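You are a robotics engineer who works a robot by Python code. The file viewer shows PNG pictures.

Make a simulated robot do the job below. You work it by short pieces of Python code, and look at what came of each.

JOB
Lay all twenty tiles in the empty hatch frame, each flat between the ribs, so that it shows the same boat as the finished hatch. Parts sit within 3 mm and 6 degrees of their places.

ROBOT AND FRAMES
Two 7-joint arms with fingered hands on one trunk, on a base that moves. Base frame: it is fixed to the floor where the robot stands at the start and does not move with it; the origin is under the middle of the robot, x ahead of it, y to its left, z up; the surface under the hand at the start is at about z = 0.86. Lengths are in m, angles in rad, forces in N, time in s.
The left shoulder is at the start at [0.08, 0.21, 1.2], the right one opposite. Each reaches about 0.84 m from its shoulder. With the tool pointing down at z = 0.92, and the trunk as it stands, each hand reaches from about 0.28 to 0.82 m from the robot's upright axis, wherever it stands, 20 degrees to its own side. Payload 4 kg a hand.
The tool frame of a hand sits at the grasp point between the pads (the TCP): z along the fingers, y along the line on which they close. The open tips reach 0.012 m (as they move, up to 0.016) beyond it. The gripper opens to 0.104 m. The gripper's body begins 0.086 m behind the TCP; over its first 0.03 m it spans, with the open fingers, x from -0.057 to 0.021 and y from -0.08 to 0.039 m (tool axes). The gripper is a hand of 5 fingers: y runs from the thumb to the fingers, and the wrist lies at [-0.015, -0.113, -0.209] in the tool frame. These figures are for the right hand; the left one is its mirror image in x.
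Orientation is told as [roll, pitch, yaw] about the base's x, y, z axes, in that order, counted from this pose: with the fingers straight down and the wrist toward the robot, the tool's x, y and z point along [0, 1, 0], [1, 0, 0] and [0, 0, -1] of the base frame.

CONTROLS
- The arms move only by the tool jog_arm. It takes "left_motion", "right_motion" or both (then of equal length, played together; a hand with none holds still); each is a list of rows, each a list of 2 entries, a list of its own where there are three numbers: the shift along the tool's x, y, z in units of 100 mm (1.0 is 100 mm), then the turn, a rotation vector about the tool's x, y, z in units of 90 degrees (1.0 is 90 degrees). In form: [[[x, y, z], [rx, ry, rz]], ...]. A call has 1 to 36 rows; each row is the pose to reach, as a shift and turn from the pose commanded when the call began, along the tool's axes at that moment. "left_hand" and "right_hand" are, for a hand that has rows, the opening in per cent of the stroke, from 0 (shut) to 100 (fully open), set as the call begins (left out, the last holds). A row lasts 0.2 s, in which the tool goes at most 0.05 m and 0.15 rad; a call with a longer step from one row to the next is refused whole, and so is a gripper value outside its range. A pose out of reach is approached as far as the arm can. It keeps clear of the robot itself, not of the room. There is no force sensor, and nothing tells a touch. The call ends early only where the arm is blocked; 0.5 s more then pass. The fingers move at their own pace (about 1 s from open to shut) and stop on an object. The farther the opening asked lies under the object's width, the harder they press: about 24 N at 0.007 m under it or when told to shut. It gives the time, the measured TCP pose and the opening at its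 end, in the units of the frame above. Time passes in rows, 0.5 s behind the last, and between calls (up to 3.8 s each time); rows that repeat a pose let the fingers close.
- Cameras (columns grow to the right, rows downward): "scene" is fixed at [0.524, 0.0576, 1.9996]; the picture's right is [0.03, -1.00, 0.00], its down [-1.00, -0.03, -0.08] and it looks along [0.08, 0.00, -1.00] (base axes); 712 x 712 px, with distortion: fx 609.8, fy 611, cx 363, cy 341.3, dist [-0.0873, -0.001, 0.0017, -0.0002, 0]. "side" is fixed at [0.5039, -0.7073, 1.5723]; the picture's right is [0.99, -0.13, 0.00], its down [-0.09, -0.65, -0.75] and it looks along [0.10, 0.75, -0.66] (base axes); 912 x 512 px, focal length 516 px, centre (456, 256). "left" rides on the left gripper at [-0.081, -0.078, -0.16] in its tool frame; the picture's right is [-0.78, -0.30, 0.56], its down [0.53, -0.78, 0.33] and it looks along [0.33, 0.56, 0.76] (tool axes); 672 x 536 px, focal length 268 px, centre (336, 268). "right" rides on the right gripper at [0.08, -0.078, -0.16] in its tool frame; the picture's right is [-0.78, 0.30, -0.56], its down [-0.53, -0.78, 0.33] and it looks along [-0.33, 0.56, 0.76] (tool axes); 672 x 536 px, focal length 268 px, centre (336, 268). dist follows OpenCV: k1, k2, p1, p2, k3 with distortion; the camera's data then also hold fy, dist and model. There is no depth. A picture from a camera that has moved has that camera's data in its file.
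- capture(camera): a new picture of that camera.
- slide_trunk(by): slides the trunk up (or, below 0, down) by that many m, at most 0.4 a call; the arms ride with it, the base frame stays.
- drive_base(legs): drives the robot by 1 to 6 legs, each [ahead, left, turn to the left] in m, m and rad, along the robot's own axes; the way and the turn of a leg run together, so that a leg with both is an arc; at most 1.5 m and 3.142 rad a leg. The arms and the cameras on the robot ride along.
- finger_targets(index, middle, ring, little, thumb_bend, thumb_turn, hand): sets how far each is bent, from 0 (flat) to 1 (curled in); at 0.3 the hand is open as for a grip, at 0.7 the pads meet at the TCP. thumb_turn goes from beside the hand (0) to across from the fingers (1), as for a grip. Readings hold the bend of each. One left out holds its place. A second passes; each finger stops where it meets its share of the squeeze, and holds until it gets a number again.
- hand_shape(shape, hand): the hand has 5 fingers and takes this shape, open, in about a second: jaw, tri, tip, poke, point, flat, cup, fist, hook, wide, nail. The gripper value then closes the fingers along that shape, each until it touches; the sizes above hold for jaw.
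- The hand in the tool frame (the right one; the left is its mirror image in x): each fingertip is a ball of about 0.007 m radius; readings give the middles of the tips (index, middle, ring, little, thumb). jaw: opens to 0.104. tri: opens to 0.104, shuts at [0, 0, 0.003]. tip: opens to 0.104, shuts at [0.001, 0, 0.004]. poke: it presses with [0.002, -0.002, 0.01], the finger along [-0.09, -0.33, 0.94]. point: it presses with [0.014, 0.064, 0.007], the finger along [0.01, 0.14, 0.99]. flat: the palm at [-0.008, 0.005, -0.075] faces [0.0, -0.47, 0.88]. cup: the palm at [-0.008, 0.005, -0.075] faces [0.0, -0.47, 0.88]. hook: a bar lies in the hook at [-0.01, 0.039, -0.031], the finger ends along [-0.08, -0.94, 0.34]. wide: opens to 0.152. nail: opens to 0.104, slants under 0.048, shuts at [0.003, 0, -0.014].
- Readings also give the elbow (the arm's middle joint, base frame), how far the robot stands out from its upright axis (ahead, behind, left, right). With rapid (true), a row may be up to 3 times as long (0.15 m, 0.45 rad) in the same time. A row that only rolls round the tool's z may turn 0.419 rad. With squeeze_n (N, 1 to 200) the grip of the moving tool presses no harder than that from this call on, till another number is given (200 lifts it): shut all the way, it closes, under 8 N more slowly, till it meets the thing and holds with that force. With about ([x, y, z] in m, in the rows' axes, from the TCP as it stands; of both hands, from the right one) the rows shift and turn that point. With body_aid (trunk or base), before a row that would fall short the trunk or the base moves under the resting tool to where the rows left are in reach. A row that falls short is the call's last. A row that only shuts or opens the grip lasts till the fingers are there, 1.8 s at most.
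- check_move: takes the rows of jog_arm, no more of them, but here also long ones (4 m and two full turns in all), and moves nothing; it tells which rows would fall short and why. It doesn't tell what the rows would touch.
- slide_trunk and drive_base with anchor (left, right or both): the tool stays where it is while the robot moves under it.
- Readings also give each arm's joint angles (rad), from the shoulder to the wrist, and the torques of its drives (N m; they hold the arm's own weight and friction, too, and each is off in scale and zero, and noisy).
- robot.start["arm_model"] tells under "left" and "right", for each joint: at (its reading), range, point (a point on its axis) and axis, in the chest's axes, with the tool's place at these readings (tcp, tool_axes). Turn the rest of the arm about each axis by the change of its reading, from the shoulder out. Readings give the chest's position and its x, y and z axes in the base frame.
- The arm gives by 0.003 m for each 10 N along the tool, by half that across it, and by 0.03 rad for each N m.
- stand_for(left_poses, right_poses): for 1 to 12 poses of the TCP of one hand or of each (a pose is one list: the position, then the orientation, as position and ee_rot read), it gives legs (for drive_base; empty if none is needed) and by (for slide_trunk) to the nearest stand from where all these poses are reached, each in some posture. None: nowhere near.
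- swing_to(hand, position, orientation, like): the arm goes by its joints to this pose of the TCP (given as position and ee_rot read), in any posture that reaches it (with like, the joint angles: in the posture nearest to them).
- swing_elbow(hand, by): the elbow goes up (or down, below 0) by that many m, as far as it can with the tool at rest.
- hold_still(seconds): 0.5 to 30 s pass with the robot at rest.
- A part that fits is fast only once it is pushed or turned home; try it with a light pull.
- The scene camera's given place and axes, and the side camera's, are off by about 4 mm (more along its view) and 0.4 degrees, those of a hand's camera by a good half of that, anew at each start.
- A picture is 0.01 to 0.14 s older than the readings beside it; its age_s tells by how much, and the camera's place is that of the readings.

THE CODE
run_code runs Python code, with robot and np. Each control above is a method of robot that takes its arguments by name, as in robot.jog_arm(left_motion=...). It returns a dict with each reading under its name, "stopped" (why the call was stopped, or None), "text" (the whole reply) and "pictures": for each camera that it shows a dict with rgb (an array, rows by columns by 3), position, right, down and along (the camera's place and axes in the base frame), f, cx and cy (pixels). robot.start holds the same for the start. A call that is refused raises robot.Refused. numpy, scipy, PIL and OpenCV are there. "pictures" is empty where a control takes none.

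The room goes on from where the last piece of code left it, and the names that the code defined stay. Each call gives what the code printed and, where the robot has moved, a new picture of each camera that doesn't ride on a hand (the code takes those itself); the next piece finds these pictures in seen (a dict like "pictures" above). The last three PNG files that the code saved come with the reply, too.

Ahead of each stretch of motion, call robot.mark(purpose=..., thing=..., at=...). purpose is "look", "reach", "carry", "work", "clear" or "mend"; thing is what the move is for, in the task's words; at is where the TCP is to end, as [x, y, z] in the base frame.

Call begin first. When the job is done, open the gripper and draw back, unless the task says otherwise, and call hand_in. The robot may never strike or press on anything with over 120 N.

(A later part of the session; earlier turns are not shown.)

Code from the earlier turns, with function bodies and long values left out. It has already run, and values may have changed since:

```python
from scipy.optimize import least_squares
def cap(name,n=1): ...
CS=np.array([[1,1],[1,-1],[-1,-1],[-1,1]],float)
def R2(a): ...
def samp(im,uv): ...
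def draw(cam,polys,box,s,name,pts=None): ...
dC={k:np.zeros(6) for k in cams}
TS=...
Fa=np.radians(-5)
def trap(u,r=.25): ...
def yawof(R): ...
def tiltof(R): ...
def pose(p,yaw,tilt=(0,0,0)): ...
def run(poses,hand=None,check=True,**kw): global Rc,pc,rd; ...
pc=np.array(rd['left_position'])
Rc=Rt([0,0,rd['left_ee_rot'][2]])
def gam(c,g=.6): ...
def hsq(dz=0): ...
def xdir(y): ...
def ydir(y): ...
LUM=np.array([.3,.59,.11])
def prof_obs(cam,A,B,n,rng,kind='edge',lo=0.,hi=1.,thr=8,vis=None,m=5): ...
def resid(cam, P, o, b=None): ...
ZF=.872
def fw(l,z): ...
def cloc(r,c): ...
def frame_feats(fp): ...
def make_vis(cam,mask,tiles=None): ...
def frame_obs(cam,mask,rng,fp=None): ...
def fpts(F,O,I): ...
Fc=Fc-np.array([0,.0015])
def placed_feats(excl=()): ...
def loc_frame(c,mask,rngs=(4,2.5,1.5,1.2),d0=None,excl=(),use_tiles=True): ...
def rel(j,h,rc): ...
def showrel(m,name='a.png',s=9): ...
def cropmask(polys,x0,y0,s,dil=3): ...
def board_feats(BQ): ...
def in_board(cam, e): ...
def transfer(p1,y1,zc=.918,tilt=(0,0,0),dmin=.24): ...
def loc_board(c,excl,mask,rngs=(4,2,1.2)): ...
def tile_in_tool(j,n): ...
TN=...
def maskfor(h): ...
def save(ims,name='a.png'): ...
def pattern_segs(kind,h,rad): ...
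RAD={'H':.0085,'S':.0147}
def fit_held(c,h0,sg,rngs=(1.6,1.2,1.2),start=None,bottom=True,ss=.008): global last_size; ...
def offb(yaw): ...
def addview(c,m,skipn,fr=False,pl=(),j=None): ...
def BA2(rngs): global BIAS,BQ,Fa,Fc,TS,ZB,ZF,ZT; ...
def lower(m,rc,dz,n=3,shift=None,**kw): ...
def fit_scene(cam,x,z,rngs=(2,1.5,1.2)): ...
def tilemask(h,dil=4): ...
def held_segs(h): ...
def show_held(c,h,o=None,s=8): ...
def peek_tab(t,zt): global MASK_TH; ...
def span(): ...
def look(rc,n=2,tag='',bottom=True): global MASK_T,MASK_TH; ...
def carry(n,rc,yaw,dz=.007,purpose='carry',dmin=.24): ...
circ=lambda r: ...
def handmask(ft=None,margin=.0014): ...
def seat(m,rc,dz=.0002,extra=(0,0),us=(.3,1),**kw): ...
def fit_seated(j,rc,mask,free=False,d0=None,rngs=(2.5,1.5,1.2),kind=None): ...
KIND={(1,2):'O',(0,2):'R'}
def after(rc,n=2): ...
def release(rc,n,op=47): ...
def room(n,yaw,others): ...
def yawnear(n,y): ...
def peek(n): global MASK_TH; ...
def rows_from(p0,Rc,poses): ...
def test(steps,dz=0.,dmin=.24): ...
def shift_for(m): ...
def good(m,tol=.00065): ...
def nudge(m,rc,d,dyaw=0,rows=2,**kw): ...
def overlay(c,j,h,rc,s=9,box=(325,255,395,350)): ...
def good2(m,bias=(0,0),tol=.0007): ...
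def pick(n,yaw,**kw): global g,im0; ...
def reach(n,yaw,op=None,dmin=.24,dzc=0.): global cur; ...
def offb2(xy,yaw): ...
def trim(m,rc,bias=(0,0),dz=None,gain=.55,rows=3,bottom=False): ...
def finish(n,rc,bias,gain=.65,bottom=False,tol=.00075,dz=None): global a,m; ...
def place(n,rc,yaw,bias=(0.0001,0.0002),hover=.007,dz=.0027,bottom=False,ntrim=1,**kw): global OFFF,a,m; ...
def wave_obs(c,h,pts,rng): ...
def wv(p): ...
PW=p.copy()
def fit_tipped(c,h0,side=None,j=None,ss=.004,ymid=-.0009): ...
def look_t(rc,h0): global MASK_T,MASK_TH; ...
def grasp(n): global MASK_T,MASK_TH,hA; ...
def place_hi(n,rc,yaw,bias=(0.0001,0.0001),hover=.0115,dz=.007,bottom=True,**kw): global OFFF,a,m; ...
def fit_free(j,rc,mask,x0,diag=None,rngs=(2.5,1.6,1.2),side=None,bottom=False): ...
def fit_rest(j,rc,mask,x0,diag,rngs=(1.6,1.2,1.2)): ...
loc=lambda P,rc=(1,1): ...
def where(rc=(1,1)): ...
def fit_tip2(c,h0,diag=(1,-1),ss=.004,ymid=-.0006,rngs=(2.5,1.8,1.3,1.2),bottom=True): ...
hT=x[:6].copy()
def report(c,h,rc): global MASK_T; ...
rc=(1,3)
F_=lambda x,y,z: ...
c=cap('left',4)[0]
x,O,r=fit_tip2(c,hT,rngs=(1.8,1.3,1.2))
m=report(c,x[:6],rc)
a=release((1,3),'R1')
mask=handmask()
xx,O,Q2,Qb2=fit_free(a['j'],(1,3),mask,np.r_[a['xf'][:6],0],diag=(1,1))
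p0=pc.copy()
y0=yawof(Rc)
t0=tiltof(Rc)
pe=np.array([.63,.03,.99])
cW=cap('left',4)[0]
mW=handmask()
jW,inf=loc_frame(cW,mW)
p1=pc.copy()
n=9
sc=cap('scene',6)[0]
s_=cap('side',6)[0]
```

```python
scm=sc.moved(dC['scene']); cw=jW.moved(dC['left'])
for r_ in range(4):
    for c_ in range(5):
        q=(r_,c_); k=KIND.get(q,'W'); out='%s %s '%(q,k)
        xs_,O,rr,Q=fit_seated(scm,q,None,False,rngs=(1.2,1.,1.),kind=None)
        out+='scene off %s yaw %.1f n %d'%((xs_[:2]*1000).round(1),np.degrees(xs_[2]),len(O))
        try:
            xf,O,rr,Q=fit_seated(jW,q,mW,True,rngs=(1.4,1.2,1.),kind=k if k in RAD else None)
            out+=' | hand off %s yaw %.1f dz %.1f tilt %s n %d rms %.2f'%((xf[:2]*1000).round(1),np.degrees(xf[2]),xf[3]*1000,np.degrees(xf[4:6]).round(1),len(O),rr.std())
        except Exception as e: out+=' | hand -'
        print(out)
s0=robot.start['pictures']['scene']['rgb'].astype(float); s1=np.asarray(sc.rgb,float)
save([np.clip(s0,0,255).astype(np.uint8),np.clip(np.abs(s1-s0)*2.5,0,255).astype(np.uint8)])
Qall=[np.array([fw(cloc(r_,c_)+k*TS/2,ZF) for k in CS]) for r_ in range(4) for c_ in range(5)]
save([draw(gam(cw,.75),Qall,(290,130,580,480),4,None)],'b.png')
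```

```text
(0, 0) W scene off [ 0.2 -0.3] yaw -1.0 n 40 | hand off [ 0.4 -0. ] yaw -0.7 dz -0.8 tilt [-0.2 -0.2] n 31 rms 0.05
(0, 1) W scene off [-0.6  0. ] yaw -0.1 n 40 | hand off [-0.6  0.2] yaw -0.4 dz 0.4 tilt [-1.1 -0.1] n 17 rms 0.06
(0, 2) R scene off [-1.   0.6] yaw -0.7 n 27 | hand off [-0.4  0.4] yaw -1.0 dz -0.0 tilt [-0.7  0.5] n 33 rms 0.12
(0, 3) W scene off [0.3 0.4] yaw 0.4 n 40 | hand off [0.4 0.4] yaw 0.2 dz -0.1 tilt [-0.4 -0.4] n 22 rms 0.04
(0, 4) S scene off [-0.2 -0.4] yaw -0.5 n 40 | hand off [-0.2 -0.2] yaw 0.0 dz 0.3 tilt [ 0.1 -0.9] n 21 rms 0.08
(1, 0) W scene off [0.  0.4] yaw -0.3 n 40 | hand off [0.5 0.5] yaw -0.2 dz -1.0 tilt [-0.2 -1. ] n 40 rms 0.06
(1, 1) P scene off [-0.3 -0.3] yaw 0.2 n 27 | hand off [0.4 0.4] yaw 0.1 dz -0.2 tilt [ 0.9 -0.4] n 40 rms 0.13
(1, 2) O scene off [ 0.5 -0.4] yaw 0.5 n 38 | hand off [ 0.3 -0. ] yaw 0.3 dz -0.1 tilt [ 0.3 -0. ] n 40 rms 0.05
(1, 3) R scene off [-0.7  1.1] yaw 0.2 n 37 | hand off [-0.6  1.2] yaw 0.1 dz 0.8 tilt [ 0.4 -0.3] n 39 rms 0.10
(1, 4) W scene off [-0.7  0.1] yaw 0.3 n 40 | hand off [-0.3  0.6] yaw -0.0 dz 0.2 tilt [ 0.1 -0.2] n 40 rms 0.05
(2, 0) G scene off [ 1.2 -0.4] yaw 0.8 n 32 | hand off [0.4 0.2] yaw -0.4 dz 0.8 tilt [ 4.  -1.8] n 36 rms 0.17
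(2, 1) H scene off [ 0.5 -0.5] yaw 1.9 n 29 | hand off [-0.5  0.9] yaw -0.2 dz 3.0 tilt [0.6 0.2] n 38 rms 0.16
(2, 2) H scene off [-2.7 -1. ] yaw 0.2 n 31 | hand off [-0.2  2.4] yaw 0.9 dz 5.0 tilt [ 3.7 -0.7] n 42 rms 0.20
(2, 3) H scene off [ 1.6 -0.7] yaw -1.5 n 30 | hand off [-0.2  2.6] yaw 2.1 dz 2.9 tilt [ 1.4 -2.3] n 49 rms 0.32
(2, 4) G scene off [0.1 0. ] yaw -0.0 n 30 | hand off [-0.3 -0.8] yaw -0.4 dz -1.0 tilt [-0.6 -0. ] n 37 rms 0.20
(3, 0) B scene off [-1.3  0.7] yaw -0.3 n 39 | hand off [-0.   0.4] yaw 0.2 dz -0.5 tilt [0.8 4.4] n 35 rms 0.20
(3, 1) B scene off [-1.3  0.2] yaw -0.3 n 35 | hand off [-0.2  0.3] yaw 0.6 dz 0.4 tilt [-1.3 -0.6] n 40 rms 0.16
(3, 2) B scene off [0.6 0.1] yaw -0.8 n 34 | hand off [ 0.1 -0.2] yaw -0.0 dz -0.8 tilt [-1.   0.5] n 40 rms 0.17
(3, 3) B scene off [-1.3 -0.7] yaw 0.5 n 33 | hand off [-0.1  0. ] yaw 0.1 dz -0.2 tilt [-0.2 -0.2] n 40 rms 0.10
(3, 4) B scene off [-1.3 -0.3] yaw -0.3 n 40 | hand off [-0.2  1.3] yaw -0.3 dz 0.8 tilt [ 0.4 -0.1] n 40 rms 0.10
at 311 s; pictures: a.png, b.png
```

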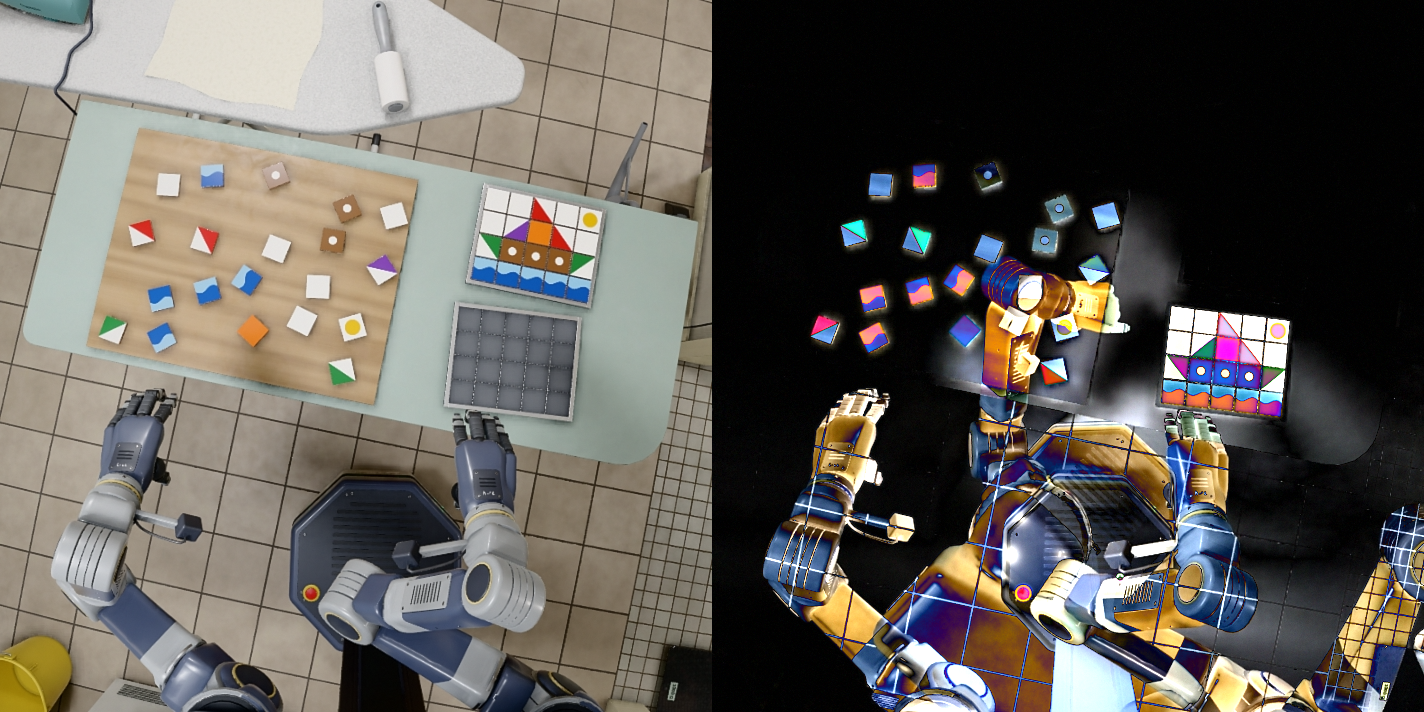

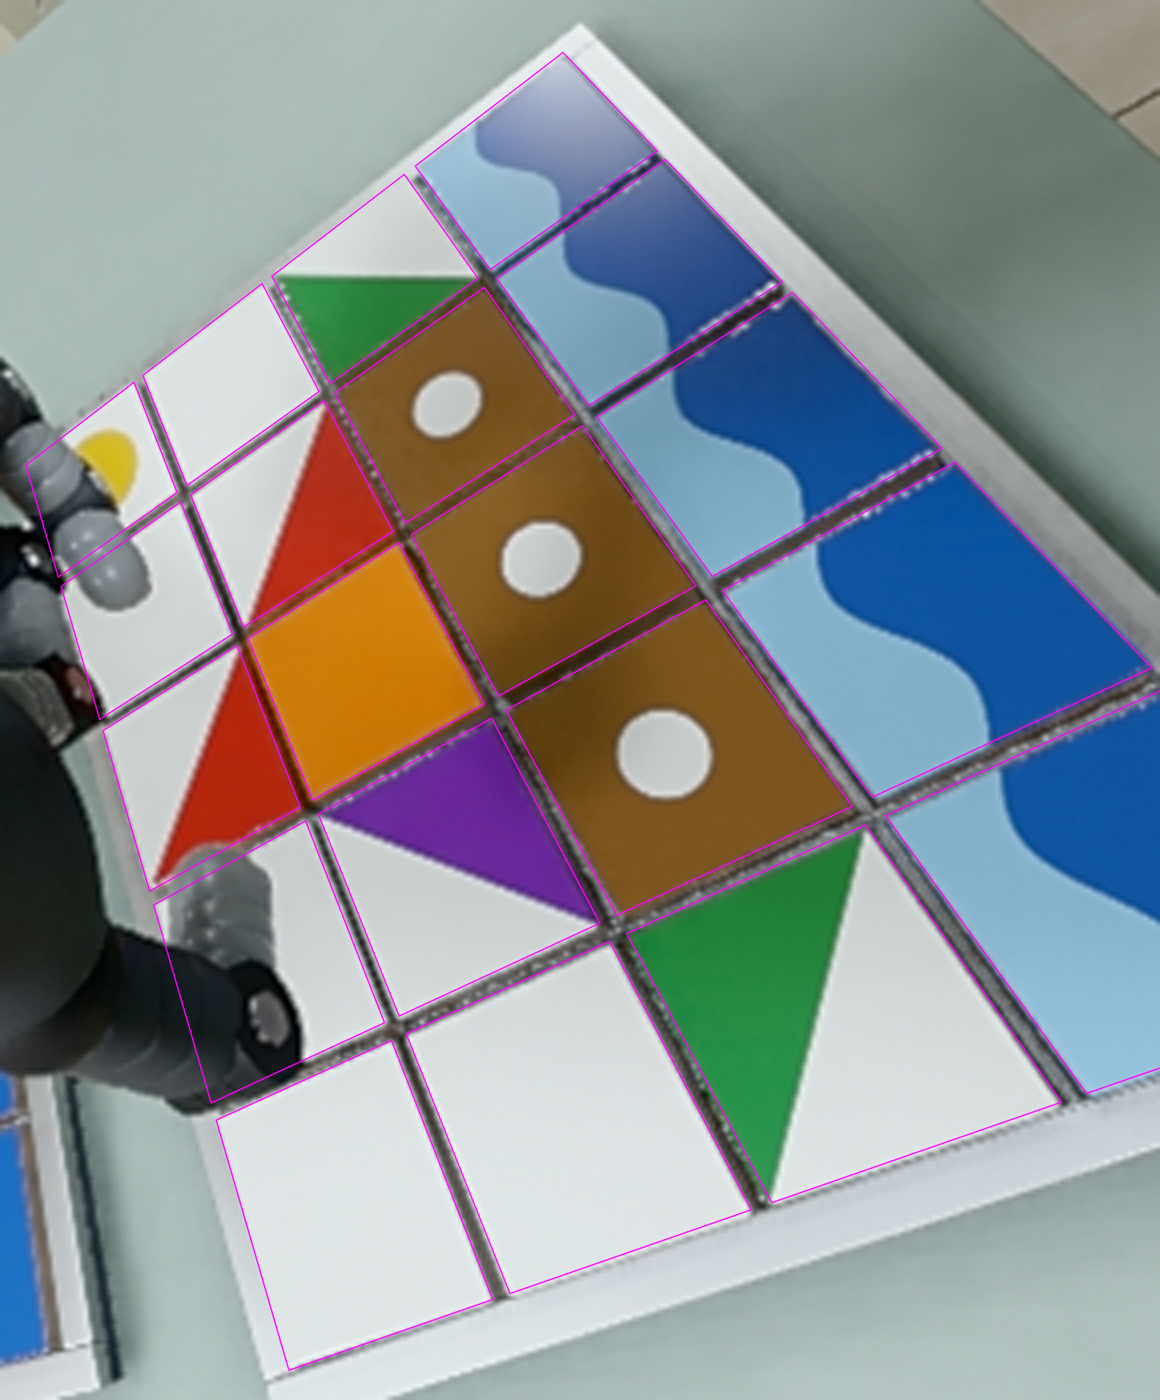

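```python
from scipy import ndimage as ndi
sdm=s_.moved(dC['side'])
def hole(cam,rc):
    g=np.linspace(-.013,.013,105); X,Y=np.meshgrid(g,g,indexing='ij'); P=np.array([fw(cloc(*rc)+np.array([x,y]),ZF) for x,y in zip(X.ravel(),Y.ravel())])
    v=samp(cam.rgb,cam.proj(P))@LUM; lo,hi=np.percentile(v,20),np.percentile(v,93); w=np.clip((v-lo)/(hi-lo)*2-.5,0,1)
    return np.array([w@X.ravel(),w@Y.ravel()])/w.sum()
for q in [(2,1),(2,2),(2,3)]:
    offs=[hole(cm,q) for cm in (scm,sdm,cw)]; A=np.zeros((3,3)); b=np.zeros(3)
    for cm,o in zip((scm,sdm,cw),offs):
        P=fw(cloc(*q)+o,ZF); d=P-cm.p; d/=np.linalg.norm(d); M=np.eye(3)-np.outer(d,d); A+=M; b+=M@P
    X=np.linalg.solve(A,b); print(q,[(o*1000).round(1).tolist() for o in offs],'triangulated off',(((X[:2]-Fc)@R2(Fa)-cloc(*q))*1000).round(1),'dz %.1f'%((X[2]-ZF)*1000))
# wave phase/offset per water tile, per view
def wave_off(cam,rc):
    xs_=np.linspace(-.017,.017,12); pts=[fw(cloc(*rc)+np.array([PW[0]+PW[1]*np.sin(2*np.pi*x/PW[3]+PW[2]),x]),ZF) for x in xs_]; O=[];P=[]
    for A,B in zip(pts[:-1],pts[1:]):
        o=prof_obs(cam,A,B,1,2.,thr=8)
        if len(o): O.append(o[0]); P.append((A+B)/2)
    O=np.array(O);P=np.array(P); s=least_squares(lambda y:resid(cam,P+np.r_[R2(Fa)@y,0],O),np.zeros(2),x_scale=1e-3); return (s.x*1000).round(1).tolist(),round(s.fun.std(),2)
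for c_ in range(5): print((3,c_),[wave_off(cm,(3,c_)) for cm in (scm,sdm,cw)])
save([draw(gam(cw,.75),[],(430,300,660,480),5,None)],'b.png')
```

```text
(2, 1) [[-0.3, -0.2], [0.3, 0.9], [-0.2, 0.1]] triangulated off [-0.1  0.2] dz 0.8
(2, 2) [[0.2, -0.3], [0.7, 0.7], [0.3, -0.1]] triangulated off [0.4 0.1] dz 0.7
(2, 3) [[-0.1, 0.3], [0.3, 1.4], [-0.0, 0.5]] triangulated off [0.  0.8] dz 0.8
(3, 0) [([-0.0, 0.1], np.float64(0.09)), ([0.5, 0.5], np.float64(0.12)), ([-0.4, 0.2], np.float64(0.21))]
(3, 1) [([-0.4, -0.2], np.float64(0.15)), ([0.2, 0.6], np.float64(0.12)), ([-0.6, 0.1], np.float64(0.3))]
(3, 2) [([0.3, -0.3], np.float64(0.15)), ([1.1, 0.3], np.float64(0.09)), ([0.1, -0.1], np.float64(0.13))]
(3, 3) [([-0.1, -0.4], np.float64(0.17)), ([0.5, 0.5], np.float64(0.1)), ([-0.2, -0.3], np.float64(0.14))]
(3, 4) [([-0.2, 0.0], np.float64(0.18)), ([0.6, 1.1], np.float64(0.15)), ([-0.2, 0.3], np.float64(0.1))]
at 311 s; pictures: b.png
```

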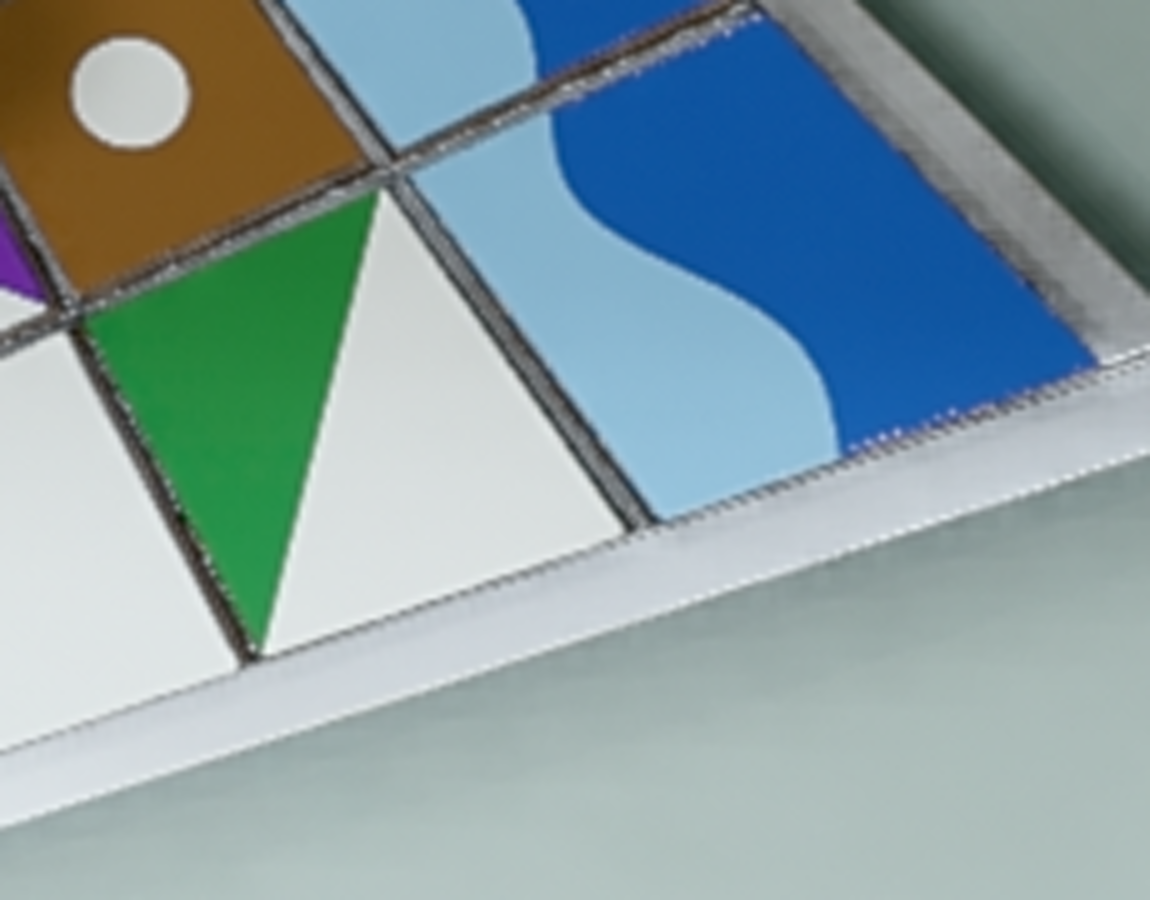

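Request:
hand_in()

```text
Handed in.
```

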